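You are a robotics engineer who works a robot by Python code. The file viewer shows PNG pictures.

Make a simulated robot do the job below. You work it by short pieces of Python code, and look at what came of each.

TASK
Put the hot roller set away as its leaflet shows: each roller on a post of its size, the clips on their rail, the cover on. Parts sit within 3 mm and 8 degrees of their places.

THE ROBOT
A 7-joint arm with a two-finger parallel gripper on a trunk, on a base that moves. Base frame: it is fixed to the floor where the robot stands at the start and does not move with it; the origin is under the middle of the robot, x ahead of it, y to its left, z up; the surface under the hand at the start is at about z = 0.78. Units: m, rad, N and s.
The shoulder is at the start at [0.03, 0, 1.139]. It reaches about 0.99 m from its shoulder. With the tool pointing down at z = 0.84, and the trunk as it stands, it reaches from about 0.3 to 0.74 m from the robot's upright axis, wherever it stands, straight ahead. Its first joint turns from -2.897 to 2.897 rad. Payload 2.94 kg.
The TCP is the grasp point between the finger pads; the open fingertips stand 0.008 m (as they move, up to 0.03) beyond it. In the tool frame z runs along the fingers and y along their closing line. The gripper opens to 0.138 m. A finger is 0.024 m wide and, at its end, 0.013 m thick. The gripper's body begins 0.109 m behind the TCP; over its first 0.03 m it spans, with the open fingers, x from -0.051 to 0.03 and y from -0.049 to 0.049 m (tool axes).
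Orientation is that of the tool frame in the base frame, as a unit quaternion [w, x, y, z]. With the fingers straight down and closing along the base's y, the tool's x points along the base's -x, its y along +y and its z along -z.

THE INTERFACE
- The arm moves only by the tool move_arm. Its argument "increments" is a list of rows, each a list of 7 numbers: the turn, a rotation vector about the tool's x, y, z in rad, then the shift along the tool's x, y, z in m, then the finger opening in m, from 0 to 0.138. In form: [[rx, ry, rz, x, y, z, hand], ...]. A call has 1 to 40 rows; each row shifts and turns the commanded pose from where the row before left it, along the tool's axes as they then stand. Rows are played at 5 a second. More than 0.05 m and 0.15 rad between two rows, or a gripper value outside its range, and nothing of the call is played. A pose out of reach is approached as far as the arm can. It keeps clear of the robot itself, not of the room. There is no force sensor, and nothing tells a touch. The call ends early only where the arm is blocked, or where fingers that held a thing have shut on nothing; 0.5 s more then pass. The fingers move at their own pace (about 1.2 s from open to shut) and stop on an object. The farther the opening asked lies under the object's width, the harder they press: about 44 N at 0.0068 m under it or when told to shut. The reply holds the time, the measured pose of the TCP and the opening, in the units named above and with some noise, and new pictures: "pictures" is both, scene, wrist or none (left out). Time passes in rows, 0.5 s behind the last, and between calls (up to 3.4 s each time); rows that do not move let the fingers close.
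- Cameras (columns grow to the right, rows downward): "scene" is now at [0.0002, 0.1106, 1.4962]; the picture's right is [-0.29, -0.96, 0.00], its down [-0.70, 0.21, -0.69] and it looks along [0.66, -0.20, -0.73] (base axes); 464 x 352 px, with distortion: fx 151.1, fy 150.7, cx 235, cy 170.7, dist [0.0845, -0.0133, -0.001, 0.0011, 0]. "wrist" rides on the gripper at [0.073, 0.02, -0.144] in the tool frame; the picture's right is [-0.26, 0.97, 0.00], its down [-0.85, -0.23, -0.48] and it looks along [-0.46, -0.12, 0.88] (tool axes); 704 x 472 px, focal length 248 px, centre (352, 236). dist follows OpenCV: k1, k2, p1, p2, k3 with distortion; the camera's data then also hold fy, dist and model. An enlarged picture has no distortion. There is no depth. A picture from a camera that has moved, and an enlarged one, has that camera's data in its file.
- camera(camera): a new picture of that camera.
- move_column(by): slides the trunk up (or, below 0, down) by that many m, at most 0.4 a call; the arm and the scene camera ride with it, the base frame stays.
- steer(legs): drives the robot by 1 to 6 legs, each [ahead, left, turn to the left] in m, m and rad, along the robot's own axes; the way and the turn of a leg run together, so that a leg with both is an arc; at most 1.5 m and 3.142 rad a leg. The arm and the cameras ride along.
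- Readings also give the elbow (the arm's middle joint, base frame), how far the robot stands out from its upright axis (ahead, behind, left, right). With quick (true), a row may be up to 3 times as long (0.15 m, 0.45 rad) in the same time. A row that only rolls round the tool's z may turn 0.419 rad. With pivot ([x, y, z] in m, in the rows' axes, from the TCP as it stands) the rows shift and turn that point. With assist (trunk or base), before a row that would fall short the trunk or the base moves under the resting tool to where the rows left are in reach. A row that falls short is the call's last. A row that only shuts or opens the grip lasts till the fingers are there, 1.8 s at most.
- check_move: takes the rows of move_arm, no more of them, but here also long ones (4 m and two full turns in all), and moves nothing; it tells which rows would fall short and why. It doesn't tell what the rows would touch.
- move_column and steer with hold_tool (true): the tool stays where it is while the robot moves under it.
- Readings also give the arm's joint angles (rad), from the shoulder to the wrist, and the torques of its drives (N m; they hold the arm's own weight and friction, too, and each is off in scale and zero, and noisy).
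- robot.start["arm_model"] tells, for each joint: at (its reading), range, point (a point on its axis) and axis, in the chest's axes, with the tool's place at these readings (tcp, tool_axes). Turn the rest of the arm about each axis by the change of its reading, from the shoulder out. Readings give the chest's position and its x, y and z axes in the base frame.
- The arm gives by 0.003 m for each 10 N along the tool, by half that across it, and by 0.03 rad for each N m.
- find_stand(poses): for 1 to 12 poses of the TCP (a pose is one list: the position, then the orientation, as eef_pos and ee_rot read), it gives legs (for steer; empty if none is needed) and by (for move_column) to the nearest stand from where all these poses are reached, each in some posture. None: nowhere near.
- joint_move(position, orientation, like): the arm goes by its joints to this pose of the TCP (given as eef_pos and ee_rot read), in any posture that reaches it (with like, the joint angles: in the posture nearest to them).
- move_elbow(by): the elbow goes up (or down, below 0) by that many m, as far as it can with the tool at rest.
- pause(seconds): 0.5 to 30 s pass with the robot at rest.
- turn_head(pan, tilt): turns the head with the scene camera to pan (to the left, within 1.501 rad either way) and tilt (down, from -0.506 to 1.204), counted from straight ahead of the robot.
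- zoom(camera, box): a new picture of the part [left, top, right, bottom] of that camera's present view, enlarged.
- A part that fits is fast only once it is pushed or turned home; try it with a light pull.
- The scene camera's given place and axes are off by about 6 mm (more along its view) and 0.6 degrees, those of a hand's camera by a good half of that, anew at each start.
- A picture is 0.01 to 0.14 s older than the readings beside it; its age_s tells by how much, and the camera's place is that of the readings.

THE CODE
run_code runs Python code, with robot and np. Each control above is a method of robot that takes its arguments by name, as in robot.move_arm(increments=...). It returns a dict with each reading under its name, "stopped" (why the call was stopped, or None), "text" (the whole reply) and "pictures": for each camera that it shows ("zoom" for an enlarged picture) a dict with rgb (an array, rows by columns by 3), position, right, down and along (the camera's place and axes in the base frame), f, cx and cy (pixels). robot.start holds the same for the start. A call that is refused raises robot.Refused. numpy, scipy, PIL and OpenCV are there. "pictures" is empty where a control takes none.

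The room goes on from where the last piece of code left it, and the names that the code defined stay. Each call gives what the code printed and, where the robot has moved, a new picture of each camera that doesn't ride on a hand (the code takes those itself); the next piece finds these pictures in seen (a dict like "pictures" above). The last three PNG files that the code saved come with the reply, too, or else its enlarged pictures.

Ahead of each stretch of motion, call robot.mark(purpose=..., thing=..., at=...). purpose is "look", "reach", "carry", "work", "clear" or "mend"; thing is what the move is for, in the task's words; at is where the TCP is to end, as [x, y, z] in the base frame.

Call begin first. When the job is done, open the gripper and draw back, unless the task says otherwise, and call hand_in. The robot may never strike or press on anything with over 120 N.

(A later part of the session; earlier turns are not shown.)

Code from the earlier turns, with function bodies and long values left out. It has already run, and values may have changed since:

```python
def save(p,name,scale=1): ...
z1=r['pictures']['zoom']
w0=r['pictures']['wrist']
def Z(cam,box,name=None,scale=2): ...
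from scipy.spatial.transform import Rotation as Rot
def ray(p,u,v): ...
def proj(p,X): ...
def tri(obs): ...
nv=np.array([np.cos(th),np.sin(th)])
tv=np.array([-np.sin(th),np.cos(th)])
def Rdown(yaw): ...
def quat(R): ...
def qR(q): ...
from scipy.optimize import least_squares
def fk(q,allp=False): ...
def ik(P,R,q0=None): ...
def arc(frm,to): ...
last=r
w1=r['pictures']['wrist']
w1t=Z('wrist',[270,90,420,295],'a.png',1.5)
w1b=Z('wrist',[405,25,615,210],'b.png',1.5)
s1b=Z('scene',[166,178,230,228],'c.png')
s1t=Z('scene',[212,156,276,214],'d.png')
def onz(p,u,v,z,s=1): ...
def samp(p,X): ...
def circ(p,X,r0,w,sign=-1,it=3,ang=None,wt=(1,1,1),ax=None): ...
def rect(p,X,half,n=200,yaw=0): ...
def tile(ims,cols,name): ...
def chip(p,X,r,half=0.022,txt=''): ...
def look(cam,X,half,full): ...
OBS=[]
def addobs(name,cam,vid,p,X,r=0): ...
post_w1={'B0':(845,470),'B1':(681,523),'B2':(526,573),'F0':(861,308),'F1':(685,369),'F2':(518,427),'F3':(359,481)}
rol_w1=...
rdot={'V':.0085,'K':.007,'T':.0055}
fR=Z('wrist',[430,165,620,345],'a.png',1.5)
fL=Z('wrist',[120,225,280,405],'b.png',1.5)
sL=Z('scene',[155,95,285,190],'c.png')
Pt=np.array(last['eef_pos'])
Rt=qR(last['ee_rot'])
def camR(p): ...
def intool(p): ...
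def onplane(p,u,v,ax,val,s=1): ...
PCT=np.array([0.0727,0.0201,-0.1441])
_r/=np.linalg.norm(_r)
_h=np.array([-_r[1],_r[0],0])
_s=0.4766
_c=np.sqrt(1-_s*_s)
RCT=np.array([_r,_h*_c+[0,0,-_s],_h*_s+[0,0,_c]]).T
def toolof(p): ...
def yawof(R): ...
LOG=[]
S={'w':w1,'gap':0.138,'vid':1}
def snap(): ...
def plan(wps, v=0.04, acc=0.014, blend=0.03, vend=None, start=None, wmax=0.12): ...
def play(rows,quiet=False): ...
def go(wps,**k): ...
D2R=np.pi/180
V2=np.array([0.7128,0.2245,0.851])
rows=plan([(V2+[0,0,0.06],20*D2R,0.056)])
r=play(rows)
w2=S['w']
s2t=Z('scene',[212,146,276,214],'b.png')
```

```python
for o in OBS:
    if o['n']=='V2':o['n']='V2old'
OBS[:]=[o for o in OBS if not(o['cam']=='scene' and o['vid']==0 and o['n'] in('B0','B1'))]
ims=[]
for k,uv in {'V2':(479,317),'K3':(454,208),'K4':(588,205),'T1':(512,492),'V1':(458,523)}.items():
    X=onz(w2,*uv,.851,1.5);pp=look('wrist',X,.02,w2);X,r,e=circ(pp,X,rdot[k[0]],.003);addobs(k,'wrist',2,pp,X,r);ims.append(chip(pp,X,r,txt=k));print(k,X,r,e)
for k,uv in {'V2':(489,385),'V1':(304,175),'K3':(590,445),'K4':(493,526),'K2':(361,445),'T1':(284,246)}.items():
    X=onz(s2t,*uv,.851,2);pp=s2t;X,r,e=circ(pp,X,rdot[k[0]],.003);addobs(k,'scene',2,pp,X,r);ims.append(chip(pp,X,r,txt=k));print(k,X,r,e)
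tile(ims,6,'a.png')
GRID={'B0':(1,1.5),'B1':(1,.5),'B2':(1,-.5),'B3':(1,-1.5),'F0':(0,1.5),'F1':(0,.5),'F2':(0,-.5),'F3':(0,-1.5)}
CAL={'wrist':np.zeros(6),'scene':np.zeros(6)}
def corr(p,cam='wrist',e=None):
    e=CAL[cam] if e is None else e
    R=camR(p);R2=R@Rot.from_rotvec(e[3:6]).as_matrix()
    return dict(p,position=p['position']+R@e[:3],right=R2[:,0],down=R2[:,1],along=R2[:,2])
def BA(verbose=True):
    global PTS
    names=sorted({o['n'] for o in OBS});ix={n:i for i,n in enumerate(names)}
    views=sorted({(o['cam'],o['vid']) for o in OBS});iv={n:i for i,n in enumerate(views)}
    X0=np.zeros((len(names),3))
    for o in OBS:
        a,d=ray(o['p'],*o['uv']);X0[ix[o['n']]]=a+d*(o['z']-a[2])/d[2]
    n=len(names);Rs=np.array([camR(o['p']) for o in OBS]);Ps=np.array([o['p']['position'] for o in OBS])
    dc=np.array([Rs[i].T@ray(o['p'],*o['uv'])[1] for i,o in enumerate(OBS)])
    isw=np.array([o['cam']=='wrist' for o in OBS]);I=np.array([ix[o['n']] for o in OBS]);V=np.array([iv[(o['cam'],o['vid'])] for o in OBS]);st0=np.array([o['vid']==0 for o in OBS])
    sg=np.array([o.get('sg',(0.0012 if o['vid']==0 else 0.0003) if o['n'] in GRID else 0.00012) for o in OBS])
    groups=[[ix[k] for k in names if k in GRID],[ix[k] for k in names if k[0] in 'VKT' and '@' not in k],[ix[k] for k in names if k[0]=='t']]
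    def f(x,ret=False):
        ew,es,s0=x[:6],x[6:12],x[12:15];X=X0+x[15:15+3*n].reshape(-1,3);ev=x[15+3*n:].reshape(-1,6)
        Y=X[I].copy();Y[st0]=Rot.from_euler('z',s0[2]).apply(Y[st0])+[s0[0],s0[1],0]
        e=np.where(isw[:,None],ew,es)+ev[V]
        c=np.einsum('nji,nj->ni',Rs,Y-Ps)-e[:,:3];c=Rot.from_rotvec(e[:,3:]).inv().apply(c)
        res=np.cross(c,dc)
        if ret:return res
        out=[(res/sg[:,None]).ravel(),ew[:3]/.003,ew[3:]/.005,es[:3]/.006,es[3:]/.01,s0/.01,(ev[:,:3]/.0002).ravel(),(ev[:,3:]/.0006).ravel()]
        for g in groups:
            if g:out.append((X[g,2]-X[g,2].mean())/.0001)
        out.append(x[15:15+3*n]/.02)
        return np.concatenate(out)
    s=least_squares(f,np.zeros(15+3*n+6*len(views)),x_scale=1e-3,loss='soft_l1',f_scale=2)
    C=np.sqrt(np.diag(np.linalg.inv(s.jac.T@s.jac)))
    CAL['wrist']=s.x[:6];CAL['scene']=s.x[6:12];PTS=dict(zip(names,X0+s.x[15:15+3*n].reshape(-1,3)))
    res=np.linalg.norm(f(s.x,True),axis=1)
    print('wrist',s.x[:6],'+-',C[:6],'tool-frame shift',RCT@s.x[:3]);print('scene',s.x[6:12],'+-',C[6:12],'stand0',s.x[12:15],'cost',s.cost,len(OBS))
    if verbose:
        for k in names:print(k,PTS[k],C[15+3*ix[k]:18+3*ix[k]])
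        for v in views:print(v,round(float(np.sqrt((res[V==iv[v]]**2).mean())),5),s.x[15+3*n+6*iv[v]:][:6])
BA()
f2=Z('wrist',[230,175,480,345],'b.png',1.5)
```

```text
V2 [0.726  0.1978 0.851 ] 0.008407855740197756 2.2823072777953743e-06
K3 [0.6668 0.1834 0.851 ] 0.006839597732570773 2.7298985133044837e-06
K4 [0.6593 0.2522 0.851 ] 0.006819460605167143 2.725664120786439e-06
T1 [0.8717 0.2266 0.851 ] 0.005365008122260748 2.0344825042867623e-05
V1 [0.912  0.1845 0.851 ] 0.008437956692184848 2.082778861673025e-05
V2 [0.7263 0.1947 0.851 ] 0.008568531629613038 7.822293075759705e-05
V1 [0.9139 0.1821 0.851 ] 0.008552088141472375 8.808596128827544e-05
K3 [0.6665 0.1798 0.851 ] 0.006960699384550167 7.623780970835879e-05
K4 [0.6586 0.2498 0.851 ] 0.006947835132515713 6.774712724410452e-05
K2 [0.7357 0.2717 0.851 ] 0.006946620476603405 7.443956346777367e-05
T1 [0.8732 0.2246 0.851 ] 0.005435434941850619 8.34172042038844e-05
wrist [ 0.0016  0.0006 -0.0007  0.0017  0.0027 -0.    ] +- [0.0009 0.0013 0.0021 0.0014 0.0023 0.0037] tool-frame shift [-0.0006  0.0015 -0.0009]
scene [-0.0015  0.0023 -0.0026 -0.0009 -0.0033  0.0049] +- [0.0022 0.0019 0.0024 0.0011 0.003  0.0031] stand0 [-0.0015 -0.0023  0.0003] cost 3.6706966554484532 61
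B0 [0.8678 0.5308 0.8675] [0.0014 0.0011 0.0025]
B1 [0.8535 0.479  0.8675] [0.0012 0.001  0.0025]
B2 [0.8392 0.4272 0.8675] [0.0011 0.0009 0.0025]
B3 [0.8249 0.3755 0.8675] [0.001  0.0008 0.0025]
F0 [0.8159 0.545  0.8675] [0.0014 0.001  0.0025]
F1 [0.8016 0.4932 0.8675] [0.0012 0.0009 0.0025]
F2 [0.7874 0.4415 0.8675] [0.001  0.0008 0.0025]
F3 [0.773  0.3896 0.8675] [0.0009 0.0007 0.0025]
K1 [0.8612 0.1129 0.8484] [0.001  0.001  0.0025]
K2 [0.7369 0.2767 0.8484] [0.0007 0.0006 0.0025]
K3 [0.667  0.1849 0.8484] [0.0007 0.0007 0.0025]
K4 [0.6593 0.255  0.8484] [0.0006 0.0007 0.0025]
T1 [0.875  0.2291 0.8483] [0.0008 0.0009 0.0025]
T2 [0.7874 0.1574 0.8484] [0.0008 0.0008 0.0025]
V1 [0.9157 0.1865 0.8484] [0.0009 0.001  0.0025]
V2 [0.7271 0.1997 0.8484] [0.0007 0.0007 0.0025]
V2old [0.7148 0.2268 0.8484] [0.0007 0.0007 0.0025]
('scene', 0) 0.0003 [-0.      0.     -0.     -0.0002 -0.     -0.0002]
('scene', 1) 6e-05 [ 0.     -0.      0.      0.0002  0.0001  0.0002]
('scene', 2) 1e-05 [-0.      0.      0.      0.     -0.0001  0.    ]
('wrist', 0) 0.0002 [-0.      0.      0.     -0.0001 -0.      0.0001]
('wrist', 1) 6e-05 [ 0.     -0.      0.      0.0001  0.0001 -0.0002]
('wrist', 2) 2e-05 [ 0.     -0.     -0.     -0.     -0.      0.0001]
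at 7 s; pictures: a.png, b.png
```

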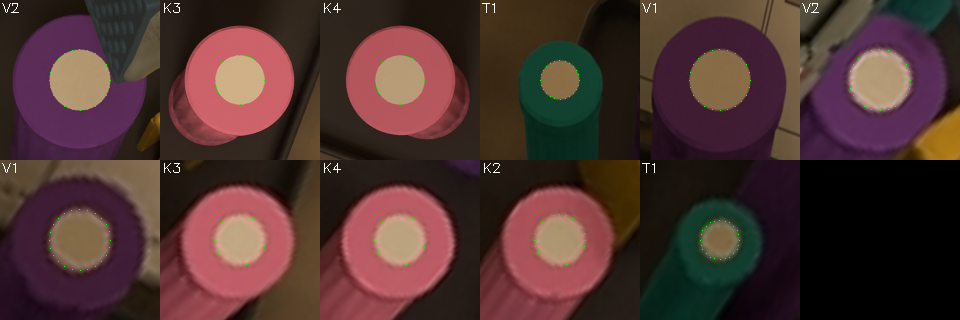

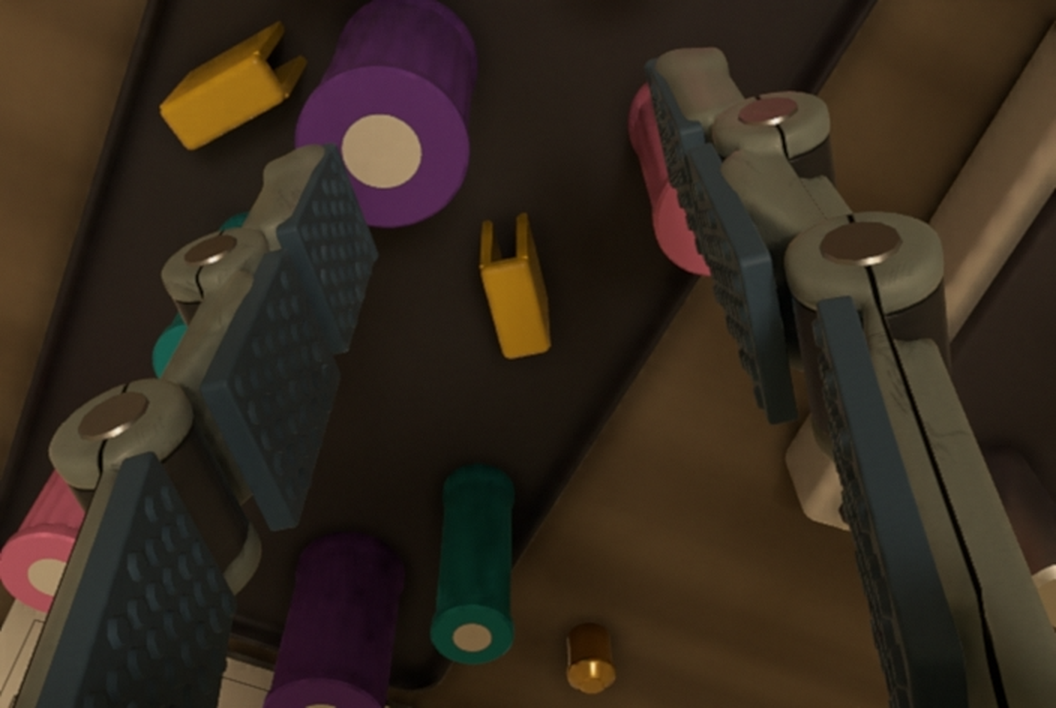

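```python
def ctool(p): return corr(intool(p))
print('R',[onplane(ctool(fR),u,v,1,.069,1.5) for u,v in [(238,76),(247,205),(336,148),(338,293),(364,168),(366,322),(535,297)]])
print('L',[onplane(ctool(fL),u,v,1,-.069,1.5) for u,v in [(718,43),(774,148),(632,150),(702,266),(605,178),(685,295),(465,355),(570,488)]])
print('L56',[onplane(ctool(f2),u,v,1,-.028,1.5) for u,v in [(335,146),(378,256),(297,228),(348,348),(283,254),(340,372),(220,386),(297,522)]])
print('x.012',[onplane(ctool(f2),u,v,0,.0115,1.5) for u,v in [(335,146),(646,62),(297,228),(682,128),(220,386),(748,258),(162,275),(830,120),(270,165),(724,52)]])
# clip tops
for a,b in [((483,267),(586,388)),((529,258),(607,372)),((550,349),(651,404)),((505,359),(633,425)),((160,108),(411,424)),((190,150),(436,431)),((256,50),(428,369)),((286,95),(454,376))]:
    print(tri([(corr(f2),*a,1.5),(corr(w1t),*b,1.5)]))
def rbottom(p,k,R):
    out=[]
    for zt in (0.783,0.787):
        X=np.r_[PTS[k][:2],zt];d=p['position']-X;a0=np.arctan2(d[1],d[0])
        Y,r,e=circ(p,X,R,.003,ang=a0+np.linspace(-1.4,1.4,60));u=d[:2]/np.linalg.norm(d[:2]);out.append(((Y-X)[:2]@u,r))
    return 0.783-out[0][0]*.004/(out[1][0]-out[0][0]),out
for k in('K4','K2','K3'):print(k,rbottom(corr(s1t,'scene'),k,.0152))
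pp=corr(look('wrist',PTS['K4'],.02,w2));print(circ(pp,PTS['K4']-[0,0,.001],.0153,.002,sign=0),PTS['K4'])
pp=corr(look('wrist',PTS['V2'],.025,w2));print(circ(pp,PTS['V2']-[0,0,.001],.0187,.002,sign=0),PTS['V2'])
pp=corr(look('wrist',PTS['T1'],.025,w2));print(circ(pp,PTS['T1']-[0,0,.001],.012,.002,sign=0),PTS['T1'])
print('deck',[tri([(corr(w1b),*a,1.5),(corr(s1b,'scene'),*b,2)]) for a,b in [((202,311),(803,405)),((859,57),(159,630))]])
```

```text
R [array([0.0133, 0.069 , 0.0032]), array([-0.0097,  0.069 ,  0.004 ]), array([ 0.0146,  0.069 , -0.0313]), array([-0.0073,  0.069 , -0.0303]), array([ 0.0149,  0.069 , -0.0387]), array([-0.007 ,  0.069 , -0.0383]), array([ 0.0157,  0.069 , -0.0707])]
L [array([ 0.0117, -0.069 ,  0.0069]), array([-0.0115, -0.069 ,  0.0069]), array([ 0.0122, -0.069 , -0.0269]), array([-0.0103, -0.069 , -0.0272]), array([ 0.0129, -0.069 , -0.0346]), array([-0.0101, -0.069 , -0.0338]), array([ 0.013 , -0.069 , -0.0672]), array([-0.0092, -0.069 , -0.0676])]
L56 [array([ 0.0115, -0.028 ,  0.0282]), array([-0.0123, -0.028 ,  0.0289]), array([ 0.0128, -0.028 , -0.0068]), array([-0.0098, -0.028 , -0.0064]), array([ 0.0135, -0.028 , -0.0162]), array([-0.0093, -0.028 , -0.0138]), array([ 0.0148, -0.028 , -0.0499]), array([-0.0082, -0.028 , -0.0477])]
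x.012 [array([ 0.0115, -0.028 ,  0.0283]), array([0.0115, 0.0294, 0.0301]), array([ 0.0115, -0.0291, -0.0038]), array([ 0.0115,  0.031 , -0.0024]), array([ 0.0115, -0.0309, -0.0443]), array([ 0.0115,  0.0326, -0.0431]), array([ 0.0115, -0.0499, -0.0088]), array([ 0.0115,  0.0501, -0.0122]), array([ 0.0115, -0.0403,  0.0271]), array([0.0115, 0.0423, 0.025 ])]
(array([0.7689, 0.2242, 0.8203]), [0.0005, 0.0005])
(array([0.7707, 0.2362, 0.8109]), [0.0, 0.0])
(array([0.797 , 0.2449, 0.8138]), [0.0006, 0.0006])
(array([0.7999, 0.2322, 0.8166]), [0.0001, 0.0001])
(array([0.7353, 0.1402, 0.8132]), [0.0006, 0.0006])
(array([0.7463, 0.1471, 0.812 ]), [0.0, 0.0])
(array([0.7176, 0.1655, 0.8145]), [0.0001, 0.0001])
(array([0.7285, 0.1726, 0.8129]), [0.0008, 0.0008])
K4 (np.float64(0.7860458951092967), [(np.float64(-0.0018499159349719563), np.float64(0.015115415865313975)), (np.float64(0.0005794729554408196), np.float64(0.015042436973689857))])
K2 (np.float64(0.785838583518312), [(np.float64(-0.0019171823680830741), np.float64(0.01503309917081916)), (np.float64(0.0007844219436662815), np.float64(0.014946567008874293))])
K3 (np.float64(0.7855495548110728), [(np.float64(-0.0016743428015117395), np.float64(0.01464649854106584)), (np.float64(0.0009525358899994591), np.float64(0.014666735411812458))])
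(array([0.6593, 0.255 , 0.8474]), np.float64(0.015449870126835142), np.float64(1.290877488251737e-05)) [0.6593 0.255  0.8484]
(array([0.7272, 0.1997, 0.8474]), np.float64(0.01894281641038846), np.float64(2.2894420671194793e-05)) [0.7271 0.1997 0.8484]
(array([0.8749, 0.2291, 0.8473]), np.float64(0.011974644036585666), np.float64(4.400001135150891e-05)) [0.875  0.2291 0.8483]
deck [(array([0.7006, 0.3783, 0.8219]), [0.0003, 0.0003]), (array([0.7592, 0.5917, 0.8211]), [0.0001, 0.0001])]
at 7 s; pictures: 055_zoom.png, 056_zoom.png, 057_zoom.png
```

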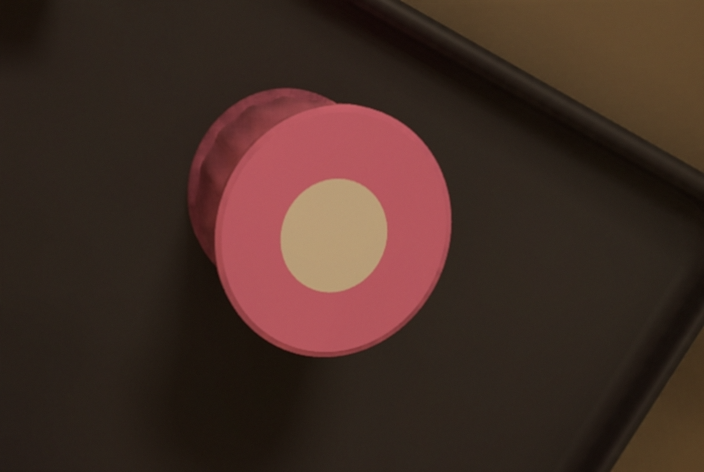

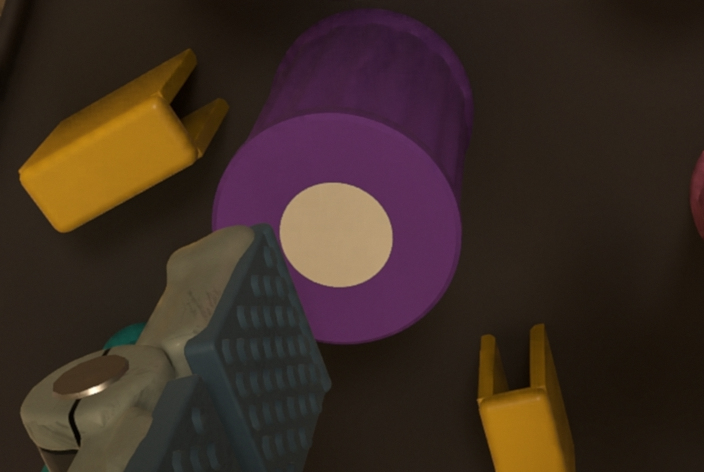

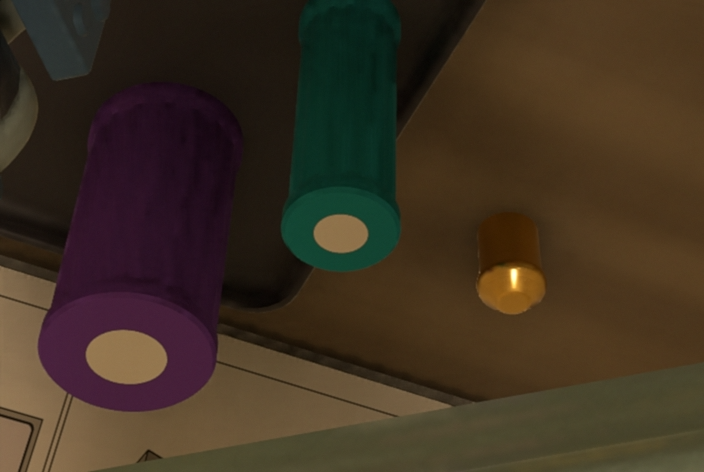

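```python
RR={'V':.019,'K':.0155,'T':.012}
def dot(k,X,add=None):
    pp=look('wrist',X,.02,S['w']);pc=corr(pp);Y,r,e=circ(pc,X,rdot[k[0]],.004)
    if add and e<1e-4: OBS.append(dict(n=add,cam='wrist',vid=S['vid'],p={a:b for a,b in pp.items() if a!='rgb'},uv=proj(pc,Y),r=r,z=Y[2]))
    return Y,r,e,chip(pc,Y,r,txt=k)
def grip(g): return play([[0,0,0,0,0,0,g]])
X=PTS['V2'];ZG=0.851
robot.mark(purpose='reach',thing='large purple roller',at=[X[0],X[1],ZG])
go([([X[0],X[1],0.897],None,None),([X[0],X[1],ZG],20*D2R,None,0.02)],blend=0.014)
Y,r,e,c1=dot('V2',X,'V2');print(Y,Y-X,r,e)
if np.linalg.norm(Y-X)<0.002 and e<1e-4:
    grip(0.032);Y,r,e,c2=dot('V2',X);P,R=toolof(S['w']);print(Y,r,e,'in tool',R.T@(Y-P))
save(S['w'],'a.png',1.5);f3=Z('wrist',[270,170,440,310],'b.png',1.5)
```

```text
6 rows; t 8.6 stopped None tcp [0.7273 0.1988 0.8527] eef [0.7268, 0.1994, 0.8514] yaw 19.99 z-axis [0.0032 0.0062] gap 0.0561 
  tq [2.57, -16.02, 0.79, -6.99, -0.23, -0.13, 0.04] chest [0.3122, 0.4516, 1.1382]
[0.7271 0.1992 0.8484] [ 0.     -0.0005  0.    ] 0.008545052009069814 1.4412598045255784e-06
1 rows; t 9.8 stopped None tcp [0.7272 0.1985 0.8526] eef [0.7266, 0.1991, 0.8513] yaw 19.99 z-axis [0.0032 0.0062] gap 0.0383 
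  tq [2.27, -16.19, 1.07, -7.25, -0.18, 0.0, 0.05] chest [0.3121, 0.4515, 1.1382]
[0.7271 0.1995 0.8484] 0.008540888676305987 3.207567327504282e-06 in tool [-0.0002  0.0009  0.0042]
at 10 s; pictures: scene, a.png, b.png
```

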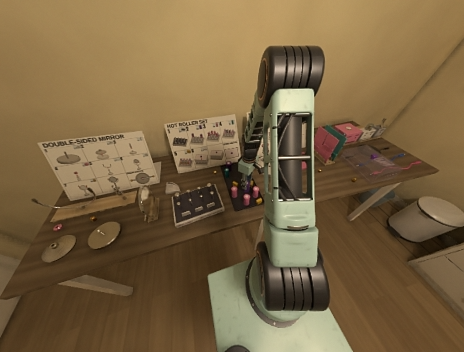

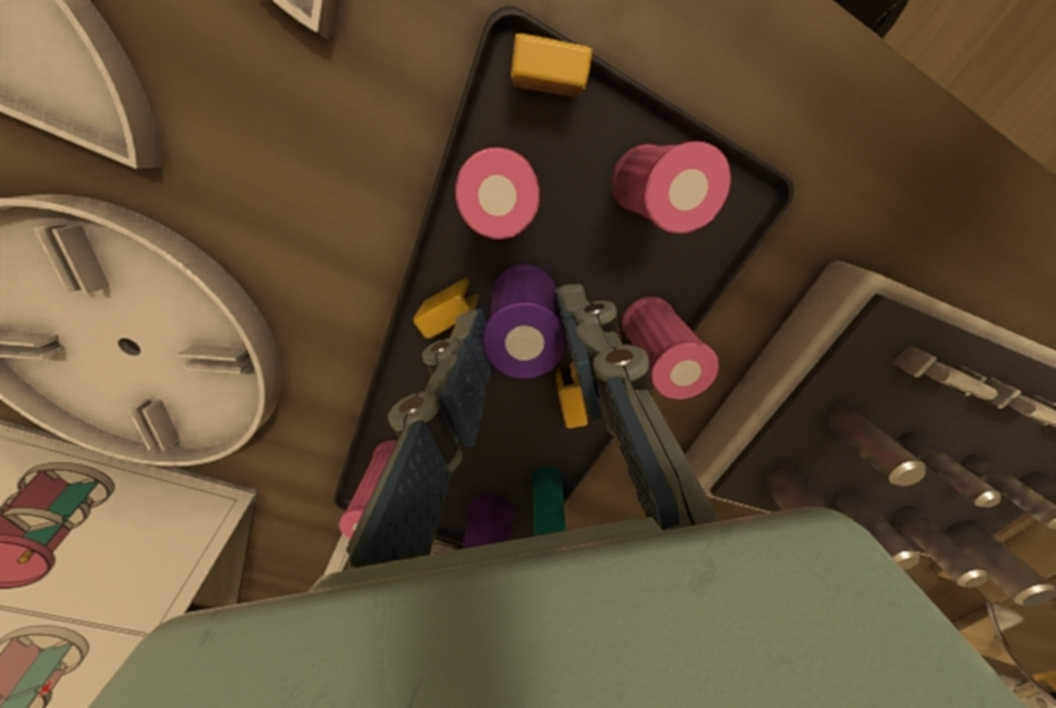

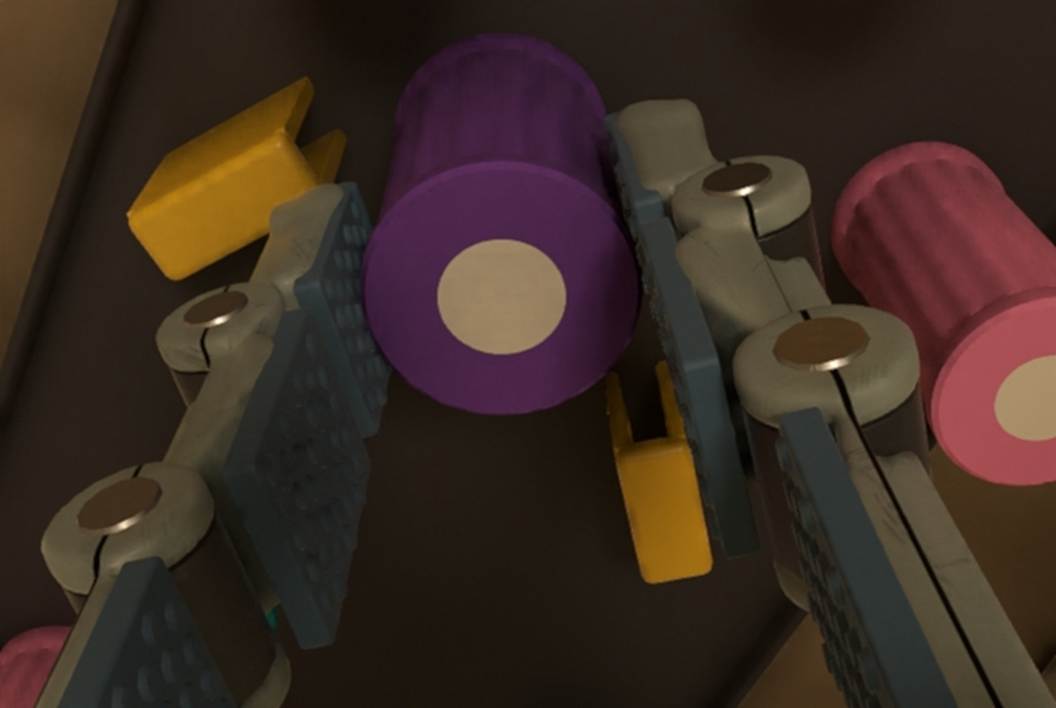

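```python
for k in('K2','K3','K4'):
    Y,r,e,c=dot(k,PTS[k],k);print(k,Y-PTS[k],r,e)
BA(False)
P,R=toolof(S['w']);Y,r,e,c2=dot('V2',PTS['V2']);HAND=dict(top=R.T@(Y-P),axis=R.T@[0,0,-1.],r=r,k='V2');print(HAND,PTS['V2'],PTS['B0'])
import inspect
_plan=plan
def plan(wps,gain=0.4,**k):
    S['tilt_tol']=9;rows=np.array(_plan(wps,**k))
    P,R=toolof(S['w']) if k.get('start') is None else k['start']
    Ew=Rot.from_matrix(R@Rdown(yawof(R)).T).as_rotvec()
    # rebuild the rows with the tilt kept in base axes and partly taken out
    Ps=[P];Rs=[R]
    for w in rows: Ps.append(Ps[-1]+Rs[-1]@w[3:6]);Rs.append(Rs[-1]@Rot.from_rotvec(w[:3]).as_matrix())
    n=len(rows);Rs=[Rot.from_rotvec(Ew*gain*(1-i/n)).as_matrix()@Rdown(yawof(Rs[i])) for i in range(n+1)]
    return [[*map(float,Rot.from_matrix(Rs[i].T@Rs[i+1]).as_rotvec()),*map(float,Rs[i].T@(Ps[i+1]-Ps[i])),float(rows[i,6])] for i in range(n)]
T=PTS['B0']
rows=plan([([P[0],P[1],0.985],None,None),([T[0],T[1],0.985],None,None),([T[0],T[1],0.950],None,None)],blend=[0.055,0.03])
print(robot.check_move(increments=rows)['text'])
robot.mark(purpose='carry',thing='large purple roller',at=[T[0],T[1],0.888])
play(rows);save(S['w'],'a.png',1.5);f3=Z('wrist',[270,150,440,290],'b.png',1.5);s=Z('scene',[166,170,230,228],'c.png')
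```

```text
K2 [-0.0001 -0.0002  0.    ] 0.006953466929665938 2.838408422452341e-06
K3 [-0.0001 -0.0004  0.    ] 0.006952690599172921 6.5015964286880244e-06
K4 [-0.0002 -0.0004  0.    ] 0.006947035008155474 5.942066947739119e-06
wrist [ 0.002   0.0006 -0.0003  0.0017  0.0016  0.0008] +- [0.0008 0.0013 0.0021 0.0013 0.0021 0.0035] tool-frame shift [-0.0009  0.0018 -0.0005]
scene [-0.0022  0.0024 -0.0021 -0.0009 -0.0023  0.0056] +- [0.0021 0.0019 0.0021 0.001  0.0028 0.003 ] stand0 [-0.0012 -0.0026  0.0002] cost 4.7197912196574725 65
{'top': array([-0.0004,  0.001 ,  0.0045]), 'axis': array([ 0.0052, -0.0047,  1.    ]), 'r': np.float64(0.008538243775335855), 'k': 'V2'} [0.7272 0.1995 0.8481] [0.8682 0.5304 0.8671]
every row is in reach
18 rows; t 14.1 stopped None tcp [0.8674 0.5325 0.9492] eef [0.8683, 0.5307, 0.9488] yaw 20.03 z-axis [-0.0014  0.0016] gap 0.0383 
  tq [2.11, -17.45, 0.93, -8.92, -0.29, 0.01, 0.09] chest [0.3122, 0.4515, 1.1382]
at 14 s; pictures: scene, a.png, b.png, c.png
```

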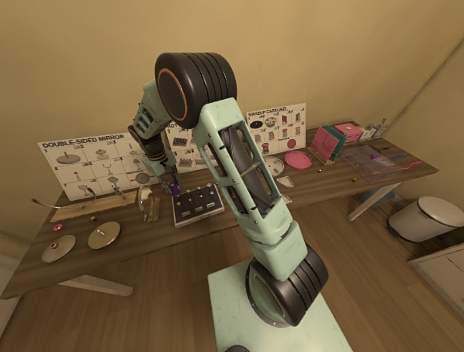

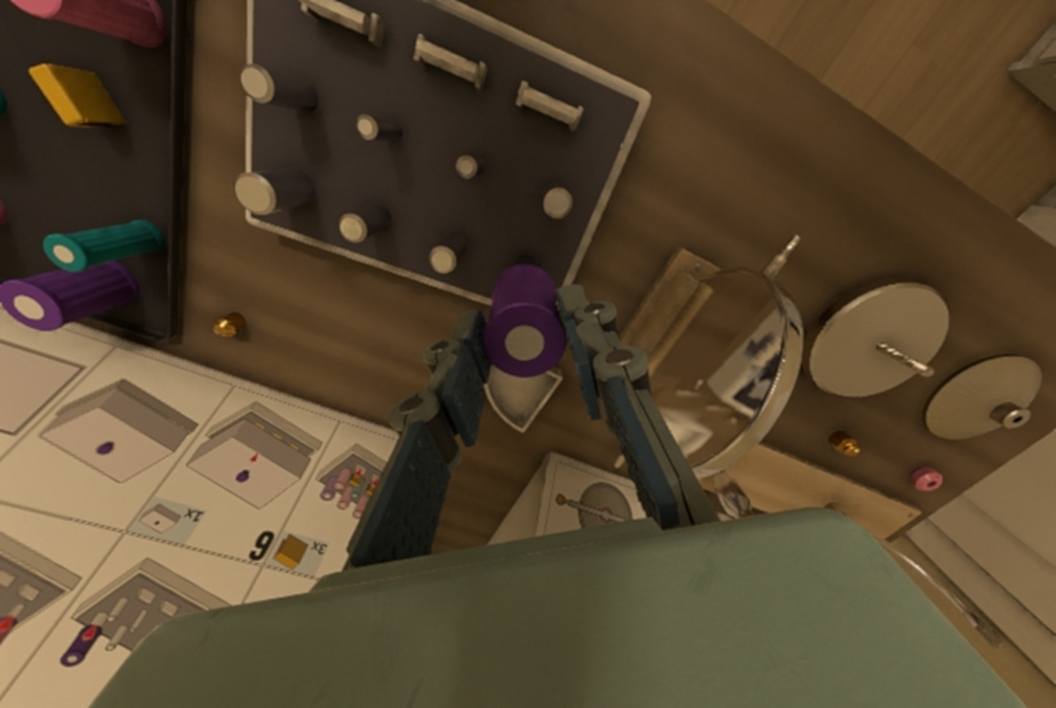

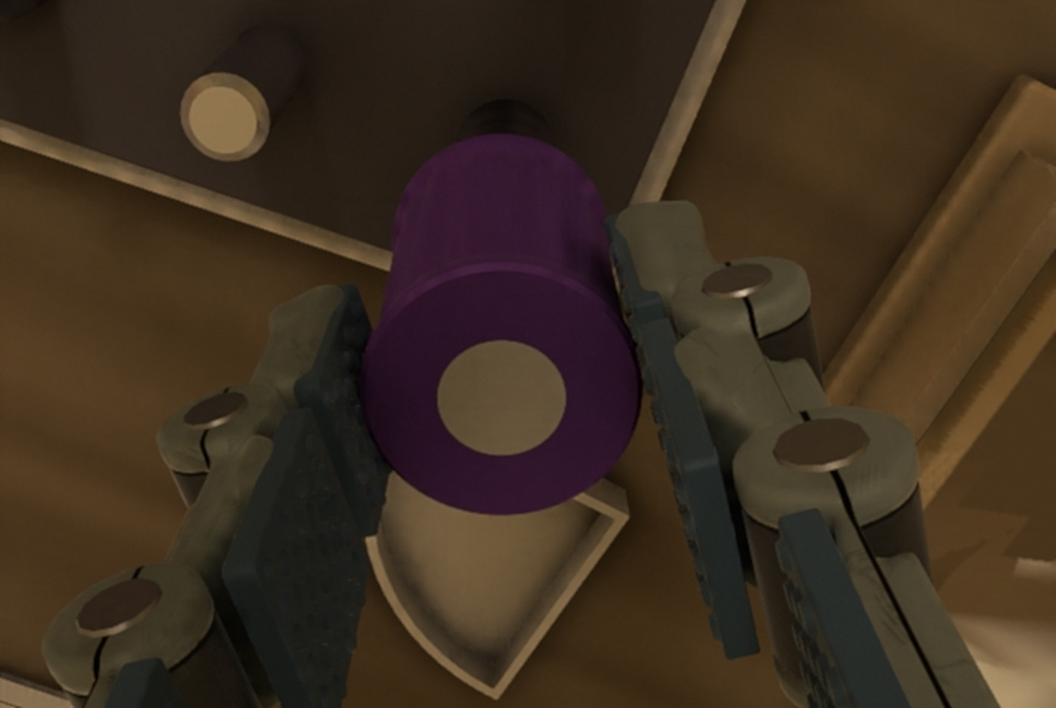

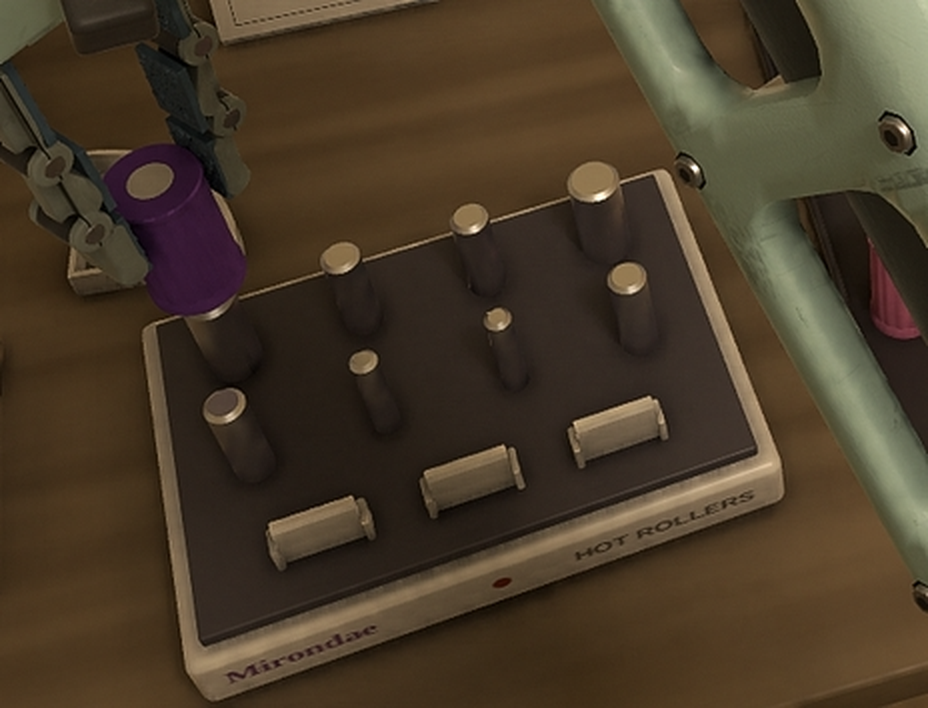

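```python
RP={'B0':.0109,'B3':.0109,'F1':.0054,'F2':.0054,'B1':.0079,'B2':.0079,'F0':.0079,'F3':.0079}
def post(k,add=True):
    X=PTS[k];pp=look('wrist',X,.016,S['w']);pc=corr(pp);d=pc['position']-X;a0=np.arctan2(d[1],d[0])
    sp=np.pi if np.hypot(*d[:2])/d[2]<.5 else 1.9
    Y,r,e=circ(pc,X,RP[k]+.0005,.0017,ang=a0+np.linspace(-sp,sp,120,endpoint=False))
    ok=e<1e-4 and abs(r-RP[k])<.0003
    if add and ok: OBS.append(dict(n=k,cam='wrist',vid=S['vid'],p={a:b for a,b in pp.items() if a!='rgb'},uv=proj(pc,Y),r=r,z=Y[2],sg=.00015))
    print(k,(Y-X)[:2],round(r,4),round(e,5),ok);return chip(pc,Y,r,half=.015,txt=k)
def inhand():
    P,R=toolof(S['w']);k=HAND['k'];top=P+R@HAND['top'];bot=top+R@HAND['axis']*HAND.get('L',.0625)
    pc=corr(look('wrist',(top+bot)/2,.035,S['w']))
    Y,r,e=circ(pc,top,rdot[k[0]],.003)
    d=pc['position']-bot;a0=np.arctan2(d[1],d[0])
    B,rb,eb=circ(pc,bot,RR[k[0]],.003,sign=0,ang=a0+np.linspace(-1.2,1.2,80))
    u=np.r_[d[:2]/np.linalg.norm(d[:2]),0];B2=B+u*(rb-RR[k[0]])
    print('top pred',top,'seen-pred',(Y-top)[:2],'r ratio %.4f'%(r/HAND['r']),'| bottom pred',bot,'seen-pred',(B2-bot)[:2],'r %.4f e %.5f'%(rb,eb))
    return top,bot,[chip(pc,Y,r,txt='top'),chip(pc,B,rb,txt='bot')]
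ims=[post(k) for k in('B1','B2','B3','F0','F1','F2','F3')]
for k in('T1','V1'):
    Y,r,e,c=dot(k,PTS[k],k);print(k,Y-PTS[k],r,e);ims.append(c)
BA()
top,bot,c=inhand();tile(ims+c,6,'a.png')
def gridfit():
    global GF
    ks=list(GRID);G=np.array([GRID[k] for k in ks]);Y=np.array([PTS[k][:2] for k in ks])
    def m(x): return x[:2]+(G*x[3:5])@np.array([[np.cos(x[2]),np.sin(x[2])],[-np.sin(x[2]),np.cos(x[2])]])
    s=least_squares(lambda x:(m(x)-Y).ravel(),[.8,.46,-.27,.053,.053]);GF=s.x;print('grid',s.x,'max res',np.abs(s.fun).max());return dict(zip(ks,m(s.x)))
GP=gridfit();print(GP['B0'])
```

```text
B1 [0.0004 0.0007] 0.0081 0.00022 False
B2 [0.0005 0.0003] 0.0079 0.00019 False
B3 [0.     0.0007] 0.0098 0.00014 False
F0 [0.0003 0.0004] 0.0092 0.00028 False
F1 [0.0002 0.0005] 0.006 0.00024 False
F2 [0.0008 0.0002] 0.0057 0.00025 False
F3 [0.0003 0.0009] 0.0069 0.00015 False
T1 [0.0003 0.0029 0.    ] 0.005441891265436875 2.868356314256193e-05
V1 [0.0005 0.0028 0.    ] 0.008579926118499177 2.3641113427432837e-05
wrist [ 0.0019 -0.0001 -0.0008  0.0017  0.0012 -0.0002] +- [0.0007 0.0013 0.0021 0.0013 0.0015 0.0011] tool-frame shift [-0.0001  0.0019 -0.0007]
scene [-0.0017  0.0033 -0.0048 -0.0005 -0.0027  0.0045] +- [0.0014 0.0018 0.002  0.001  0.0016 0.0012] stand0 [-0.0006 -0.0016  0.0004] cost 10.565488343983697 67
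B0 [0.8681 0.5316 0.8659] [0.0007 0.0008 0.0024]
B1 [0.8538 0.4797 0.8659] [0.0007 0.0007 0.0024]
B2 [0.8395 0.4277 0.8659] [0.0007 0.0007 0.0024]
B3 [0.8252 0.3758 0.8659] [0.0007 0.0007 0.0024]
F0 [0.8161 0.5459 0.8659] [0.0007 0.0008 0.0024]
F1 [0.8017 0.4939 0.8659] [0.0007 0.0007 0.0024]
F2 [0.7875 0.4421 0.8659] [0.0006 0.0007 0.0024]
F3 [0.773  0.39   0.8659] [0.0006 0.0006 0.0024]
K1 [0.8614 0.1122 0.8471] [0.0007 0.0007 0.0024]
K2 [0.7366 0.2767 0.8471] [0.0006 0.0006 0.0024]
K3 [0.6664 0.1845 0.8471] [0.0006 0.0007 0.0024]
K4 [0.6587 0.2549 0.8471] [0.0005 0.0006 0.0024]
T1 [0.8751 0.2289 0.8471] [0.0007 0.0006 0.0024]
T2 [0.7873 0.1569 0.8471] [0.0006 0.0007 0.0024]
V1 [0.9161 0.1861 0.8471] [0.0008 0.0007 0.0024]
V2 [0.7268 0.1993 0.8471] [0.0006 0.0006 0.0024]
V2old [0.7144 0.2266 0.8471] [0.0006 0.0006 0.0024]
('scene', 0) 0.0004 [ 0.      0.     -0.     -0.0002  0.0001 -0.0002]
('scene', 1) 6e-05 [ 0.     -0.      0.      0.0002  0.      0.0001]
('scene', 2) 2e-05 [-0.      0.     -0.      0.     -0.0001  0.0001]
('wrist', 0) 0.00039 [ 0.      0.     -0.     -0.0002  0.0002  0.0002]
('wrist', 1) 7e-05 [-0.      0.0001 -0.0002 -0.0003  0.0003 -0.0003]
('wrist', 2) 3e-05 [-0.     -0.      0.0001  0.0003  0.     -0.0001]
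('wrist', 3) 5e-05 [ 0.0001 -0.0001 -0.      0.0001  0.0002  0.    ]
('wrist', 4) 9e-05 [ 0.0001  0.      0.0002 -0.     -0.0001  0.0001]
('wrist', 5) 0.00012 [-0.0001 -0.     -0.0001  0.0002 -0.0007  0.0001]
top pred [0.8674 0.5336 0.9447] seen-pred [-0.0008 -0.0003] r ratio 1.0000 | bottom pred [0.8671 0.5333 0.8822] seen-pred [-0.0006 -0.0004] r 0.0191 e 0.00002
grid [ 0.7946  0.468  -0.2688  0.054   0.0539] max res 9.990541456594837e-05
[0.8681 0.5316]
at 14 s; pictures: a.png
```

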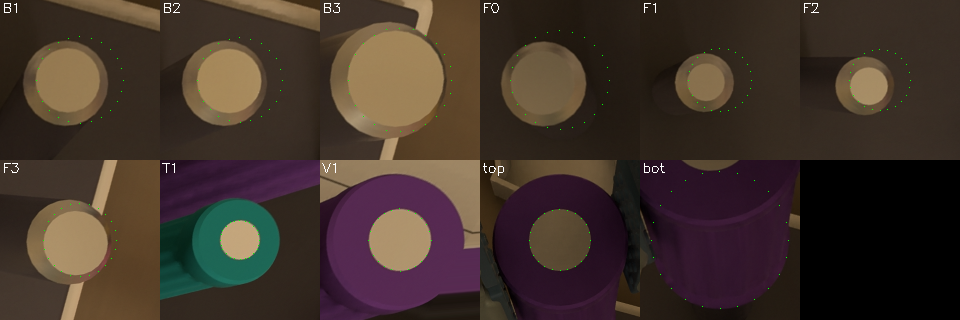

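```python
def post(k,add=True):
    X=PTS[k];pp=look('wrist',X,.016,S['w']);pc=corr(pp);d=pc['position']-X;a0=np.arctan2(d[1],d[0])
    sp=np.pi if np.hypot(*d[:2])/d[2]<.5 else 1.9
    an=a0+np.linspace(-sp,sp,120,endpoint=False);D=np.c_[np.cos(an),np.sin(an),0*an]
    g=np.linspace(-.004,.004,27);O=np.array([[a,b,0] for a in g for b in g])
    sc=np.log(samp(pc,X+O[:,None]+D*(RP[k]-.0004)).sum(-1)/samp(pc,X+O[:,None]+D*(RP[k]+.0006)).sum(-1)).clip(-.2,.6).mean(1)
    Y,r,e=circ(pc,X+O[sc.argmax()],RP[k]+.0001,.0007,ang=an)
    ok=e<1e-4 and abs(r-RP[k])<.0003
    if add and ok: OBS.append(dict(n=k,cam='wrist',vid=S['vid'],p={a:b for a,b in pp.items() if a!='rgb'},uv=proj(pc,Y),r=r,z=Y[2],sg=.00015))
    print(k,(Y-X)[:2],round(r,4),round(e,5),ok);return chip(pc,Y,r,half=.015,txt=k)
ims=[post(k) for k in('B1','B2','B3','F0','F1','F2','F3')]
BA()
GP=gridfit()
gp=LOG[2][1] # camera pose at the grasp
def sethand(k,gp):
    # the dot keeps its pixel since the grasp: re-derive its place with the present calibration
    P,R=toolof(S['w']);top=P+R@HAND['top'];pp=look('wrist',top,.02,S['w']);pc=corr(pp);Y,r,e=circ(pc,top,rdot[k[0]],.003);uv=proj(pc,Y)
    g=corr(dict(pp,**{a:gp[a] for a in('position','right','down','along')}));o,d=ray(g,*uv);X=o+d*(PTS[k][2]-o[2])/d[2]
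    Pg,Rg=toolof(gp);HAND.update(top=Rg.T@(X-Pg),axis=Rg.T@[0,0,-1.],r=r*np.linalg.norm(X-o)/np.linalg.norm(Y-pc['position']));print(HAND)
sethand('V2',gp)
top,bot,c=inhand();tile(ims+c,6,'a.png');print(GP['B0'])
```

```text
B1 [-0.0006  0.0017] 0.008 2e-05 True
B2 [-0.0006  0.0014] 0.008 2e-05 True
B3 [-0.0005  0.001 ] 0.011 3e-05 True
F0 [-0.0008  0.002 ] 0.008 1e-05 True
F1 [-0.0008  0.0018] 0.0055 1e-05 True
F2 [-0.0008  0.0014] 0.0055 1e-05 True
F3 [-0.0007  0.0011] 0.008 1e-05 True
wrist [ 0.0004 -0.0003 -0.0002  0.0006  0.0048 -0.0023] +- [0.0006 0.0013 0.0021 0.0012 0.0009 0.0009] tool-frame shift [ 0.0002  0.0004 -0.    ]
scene [ 0.0006  0.0033 -0.006  -0.0004 -0.0058  0.0023] +- [0.001  0.0018 0.0019 0.001  0.0012 0.0009] stand0 [-0.0005  0.0004  0.0005] cost 15.571314002853896 74
B0 [0.868  0.5324 0.8652] [0.0007 0.0007 0.0024]
B1 [0.8537 0.4803 0.8652] [0.0006 0.0007 0.0024]
B2 [0.8396 0.4281 0.8652] [0.0006 0.0006 0.0024]
B3 [0.8254 0.3758 0.8652] [0.0006 0.0007 0.0024]
F0 [0.8156 0.5466 0.8652] [0.0006 0.0007 0.0024]
F1 [0.8015 0.4944 0.8652] [0.0006 0.0006 0.0024]
F2 [0.7873 0.4422 0.8652] [0.0006 0.0006 0.0024]
F3 [0.7731 0.3899 0.8652] [0.0006 0.0006 0.0024]
K1 [0.8629 0.1117 0.846 ] [0.0006 0.0007 0.0024]
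K2 [0.7371 0.2762 0.846 ] [0.0006 0.0006 0.0024]
K3 [0.667  0.1835 0.846 ] [0.0006 0.0006 0.0024]
K4 [0.659  0.2541 0.846 ] [0.0005 0.0006 0.0024]
T1 [0.8763 0.2288 0.846 ] [0.0006 0.0007 0.0024]
T2 [0.7884 0.1562 0.846 ] [0.0006 0.0007 0.0024]
V1 [0.9176 0.1859 0.846 ] [0.0006 0.0007 0.0024]
V2 [0.7276 0.1986 0.846 ] [0.0006 0.0006 0.0024]
V2old [0.715  0.2259 0.846 ] [0.0006 0.0006 0.0024]
('scene', 0) 0.0004 [ 0.      0.      0.     -0.0002  0.0001 -0.0002]
('scene', 1) 8e-05 [ 0.     -0.      0.      0.0002  0.      0.0001]
('scene', 2) 2e-05 [-0.      0.     -0.      0.     -0.0002  0.0001]
('wrist', 0) 0.00019 [ 0.      0.     -0.     -0.0001  0.0001  0.0001]
('wrist', 1) 0.00012 [ 0.      0.0002 -0.0004 -0.0005  0.0006 -0.0006]
('wrist', 2) 3e-05 [-0.     -0.0001  0.      0.0003 -0.     -0.0001]
('wrist', 3) 5e-05 [ 0.0002 -0.     -0.      0.0001  0.0002  0.    ]
('wrist', 4) 0.00012 [ 0.0001  0.      0.0004 -0.     -0.0001  0.0001]
('wrist', 5) 4e-05 [-0.0002 -0.0001 -0.      0.0002 -0.0008  0.0005]
grid [ 0.7944  0.4683 -0.265   0.0542  0.0541] max res 6.308576827351864e-05
{'top': array([-0.0004, -0.0002,  0.0066]), 'axis': array([ 0.0052, -0.0047,  1.    ]), 'r': np.float64(0.008623747870941459), 'k': 'V2'}
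top pred [0.8678 0.5325 0.9426] seen-pred [0. 0.] r ratio 1.0005 | bottom pred [0.8675 0.5322 0.8801] seen-pred [-0. -0.] r 0.0192 e 0.00002
[0.8679 0.5325]
at 14 s; pictures: a.png
```

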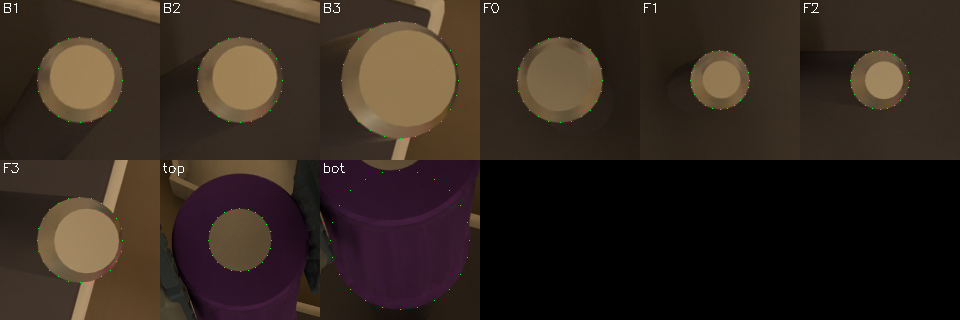

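```python
rdot={k:.45*v for k,v in RR.items()}
def gridpt(k,x):
    g=np.array(GRID[k] if isinstance(k,str) else k)*.054;c,s=np.cos(x[3]),np.sin(x[3]);return np.array([x[0]+c*g[0]-s*g[1],x[1]+s*g[0]+c*g[1],x[2]])
GL=np.array([.7944,.4683,.8655,-.265]);DZT=None
def localgrid():
    global GL
    ob=[o for o in OBS if o['vid']==S['vid'] and o['cam']=='wrist' and (o['n'] in GRID)]
    def f(x):
        out=[]
        for o in ob:
            a,d=ray(corr(o['p']),*o['uv']);out+=list(np.cross(gridpt(o['n'],x)-a,d)/.0001)
        return np.r_[out,(x[2]-GL[2])/.0007,(x[3]-GL[3])/.003]
    s=least_squares(f,GL,x_scale=1e-3,loss='soft_l1');print('local grid',s.x,'n',len(ob),'max res mm',np.abs(s.fun[:-2]).max()*.1);return s.x
GL=localgrid();GL=localgrid()
def sethand(k,Rg=None):
    P,R=toolof(S['w']);top=P+R@(HAND['top'] if HAND.get('k')==k else np.array([0,0,.005]));pc=corr(look('wrist',top,.02,S['w']));Y,r,e=circ(pc,top,rdot[k[0]],.003)
    Y=pc['position']+(Y-pc['position'])*rdot[k[0]]/r
    HAND.update(k=k,top=R.T@(Y-P),r=rdot[k[0]])
    if Rg is not None:HAND['axis']=Rg.T@[0,0,-1.]
    print('hand',HAND,e,Y)
sethand('V2');top,bot,c=inhand();T=gridpt('B0',GL);print(T,T-bot,T-top)
# deck height from its corner, seen here and in the earlier views
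dk=Z('wrist',[390,40,450,90],'a.png',1.5)
print('deck',[tri([(corr(w1b),*a,1.5),(corr(s1b,'scene'),*b,2)]) for a,b in [((202,311),(803,405)),((859,57),(159,630))]])
for k in('K4','K2'):print(k,rbottom(corr(s1t,'scene'),k,.0155)[0])
railv5=[Z('wrist',b) for b in([330,45,400,95],[265,15,335,65],[190,0,265,50])];GL5=GL.copy();w5=S['w']
save(railv5[0],'b.png',1.5)
base5=Z('wrist',[150,0,450,210],'c.png',1.5)
```

```text
local grid [ 0.7945  0.4688  0.8658 -0.2637] n 7 max res mm 0.014865155643133121
local grid [ 0.7945  0.4688  0.8658 -0.2636] n 7 max res mm 0.013639092615869153
hand {'top': array([0.0002, 0.    , 0.0053]), 'axis': array([ 0.0052, -0.0047,  1.    ]), 'r': 0.00855, 'k': 'V2'} 5.359307361944843e-06 [0.8671 0.5325 0.9439]
top pred [0.8671 0.5325 0.9439] seen-pred [-0. -0.] r ratio 1.0007 | bottom pred [0.8668 0.5322 0.8814] seen-pred [ 0.0002 -0.    ] r 0.0191 e 0.00002
[0.8677 0.5329 0.8658] [ 0.0009  0.0008 -0.0156] [ 0.0006  0.0005 -0.0781]
deck [(array([0.7001, 0.3782, 0.8192]), [0.0004, 0.0004]), (array([0.7586, 0.5933, 0.8178]), [0.0003, 0.0003])]
K4 0.7833085725327931
K2 0.7831069673187016
at 14 s; pictures: a.png, b.png, c.png
```

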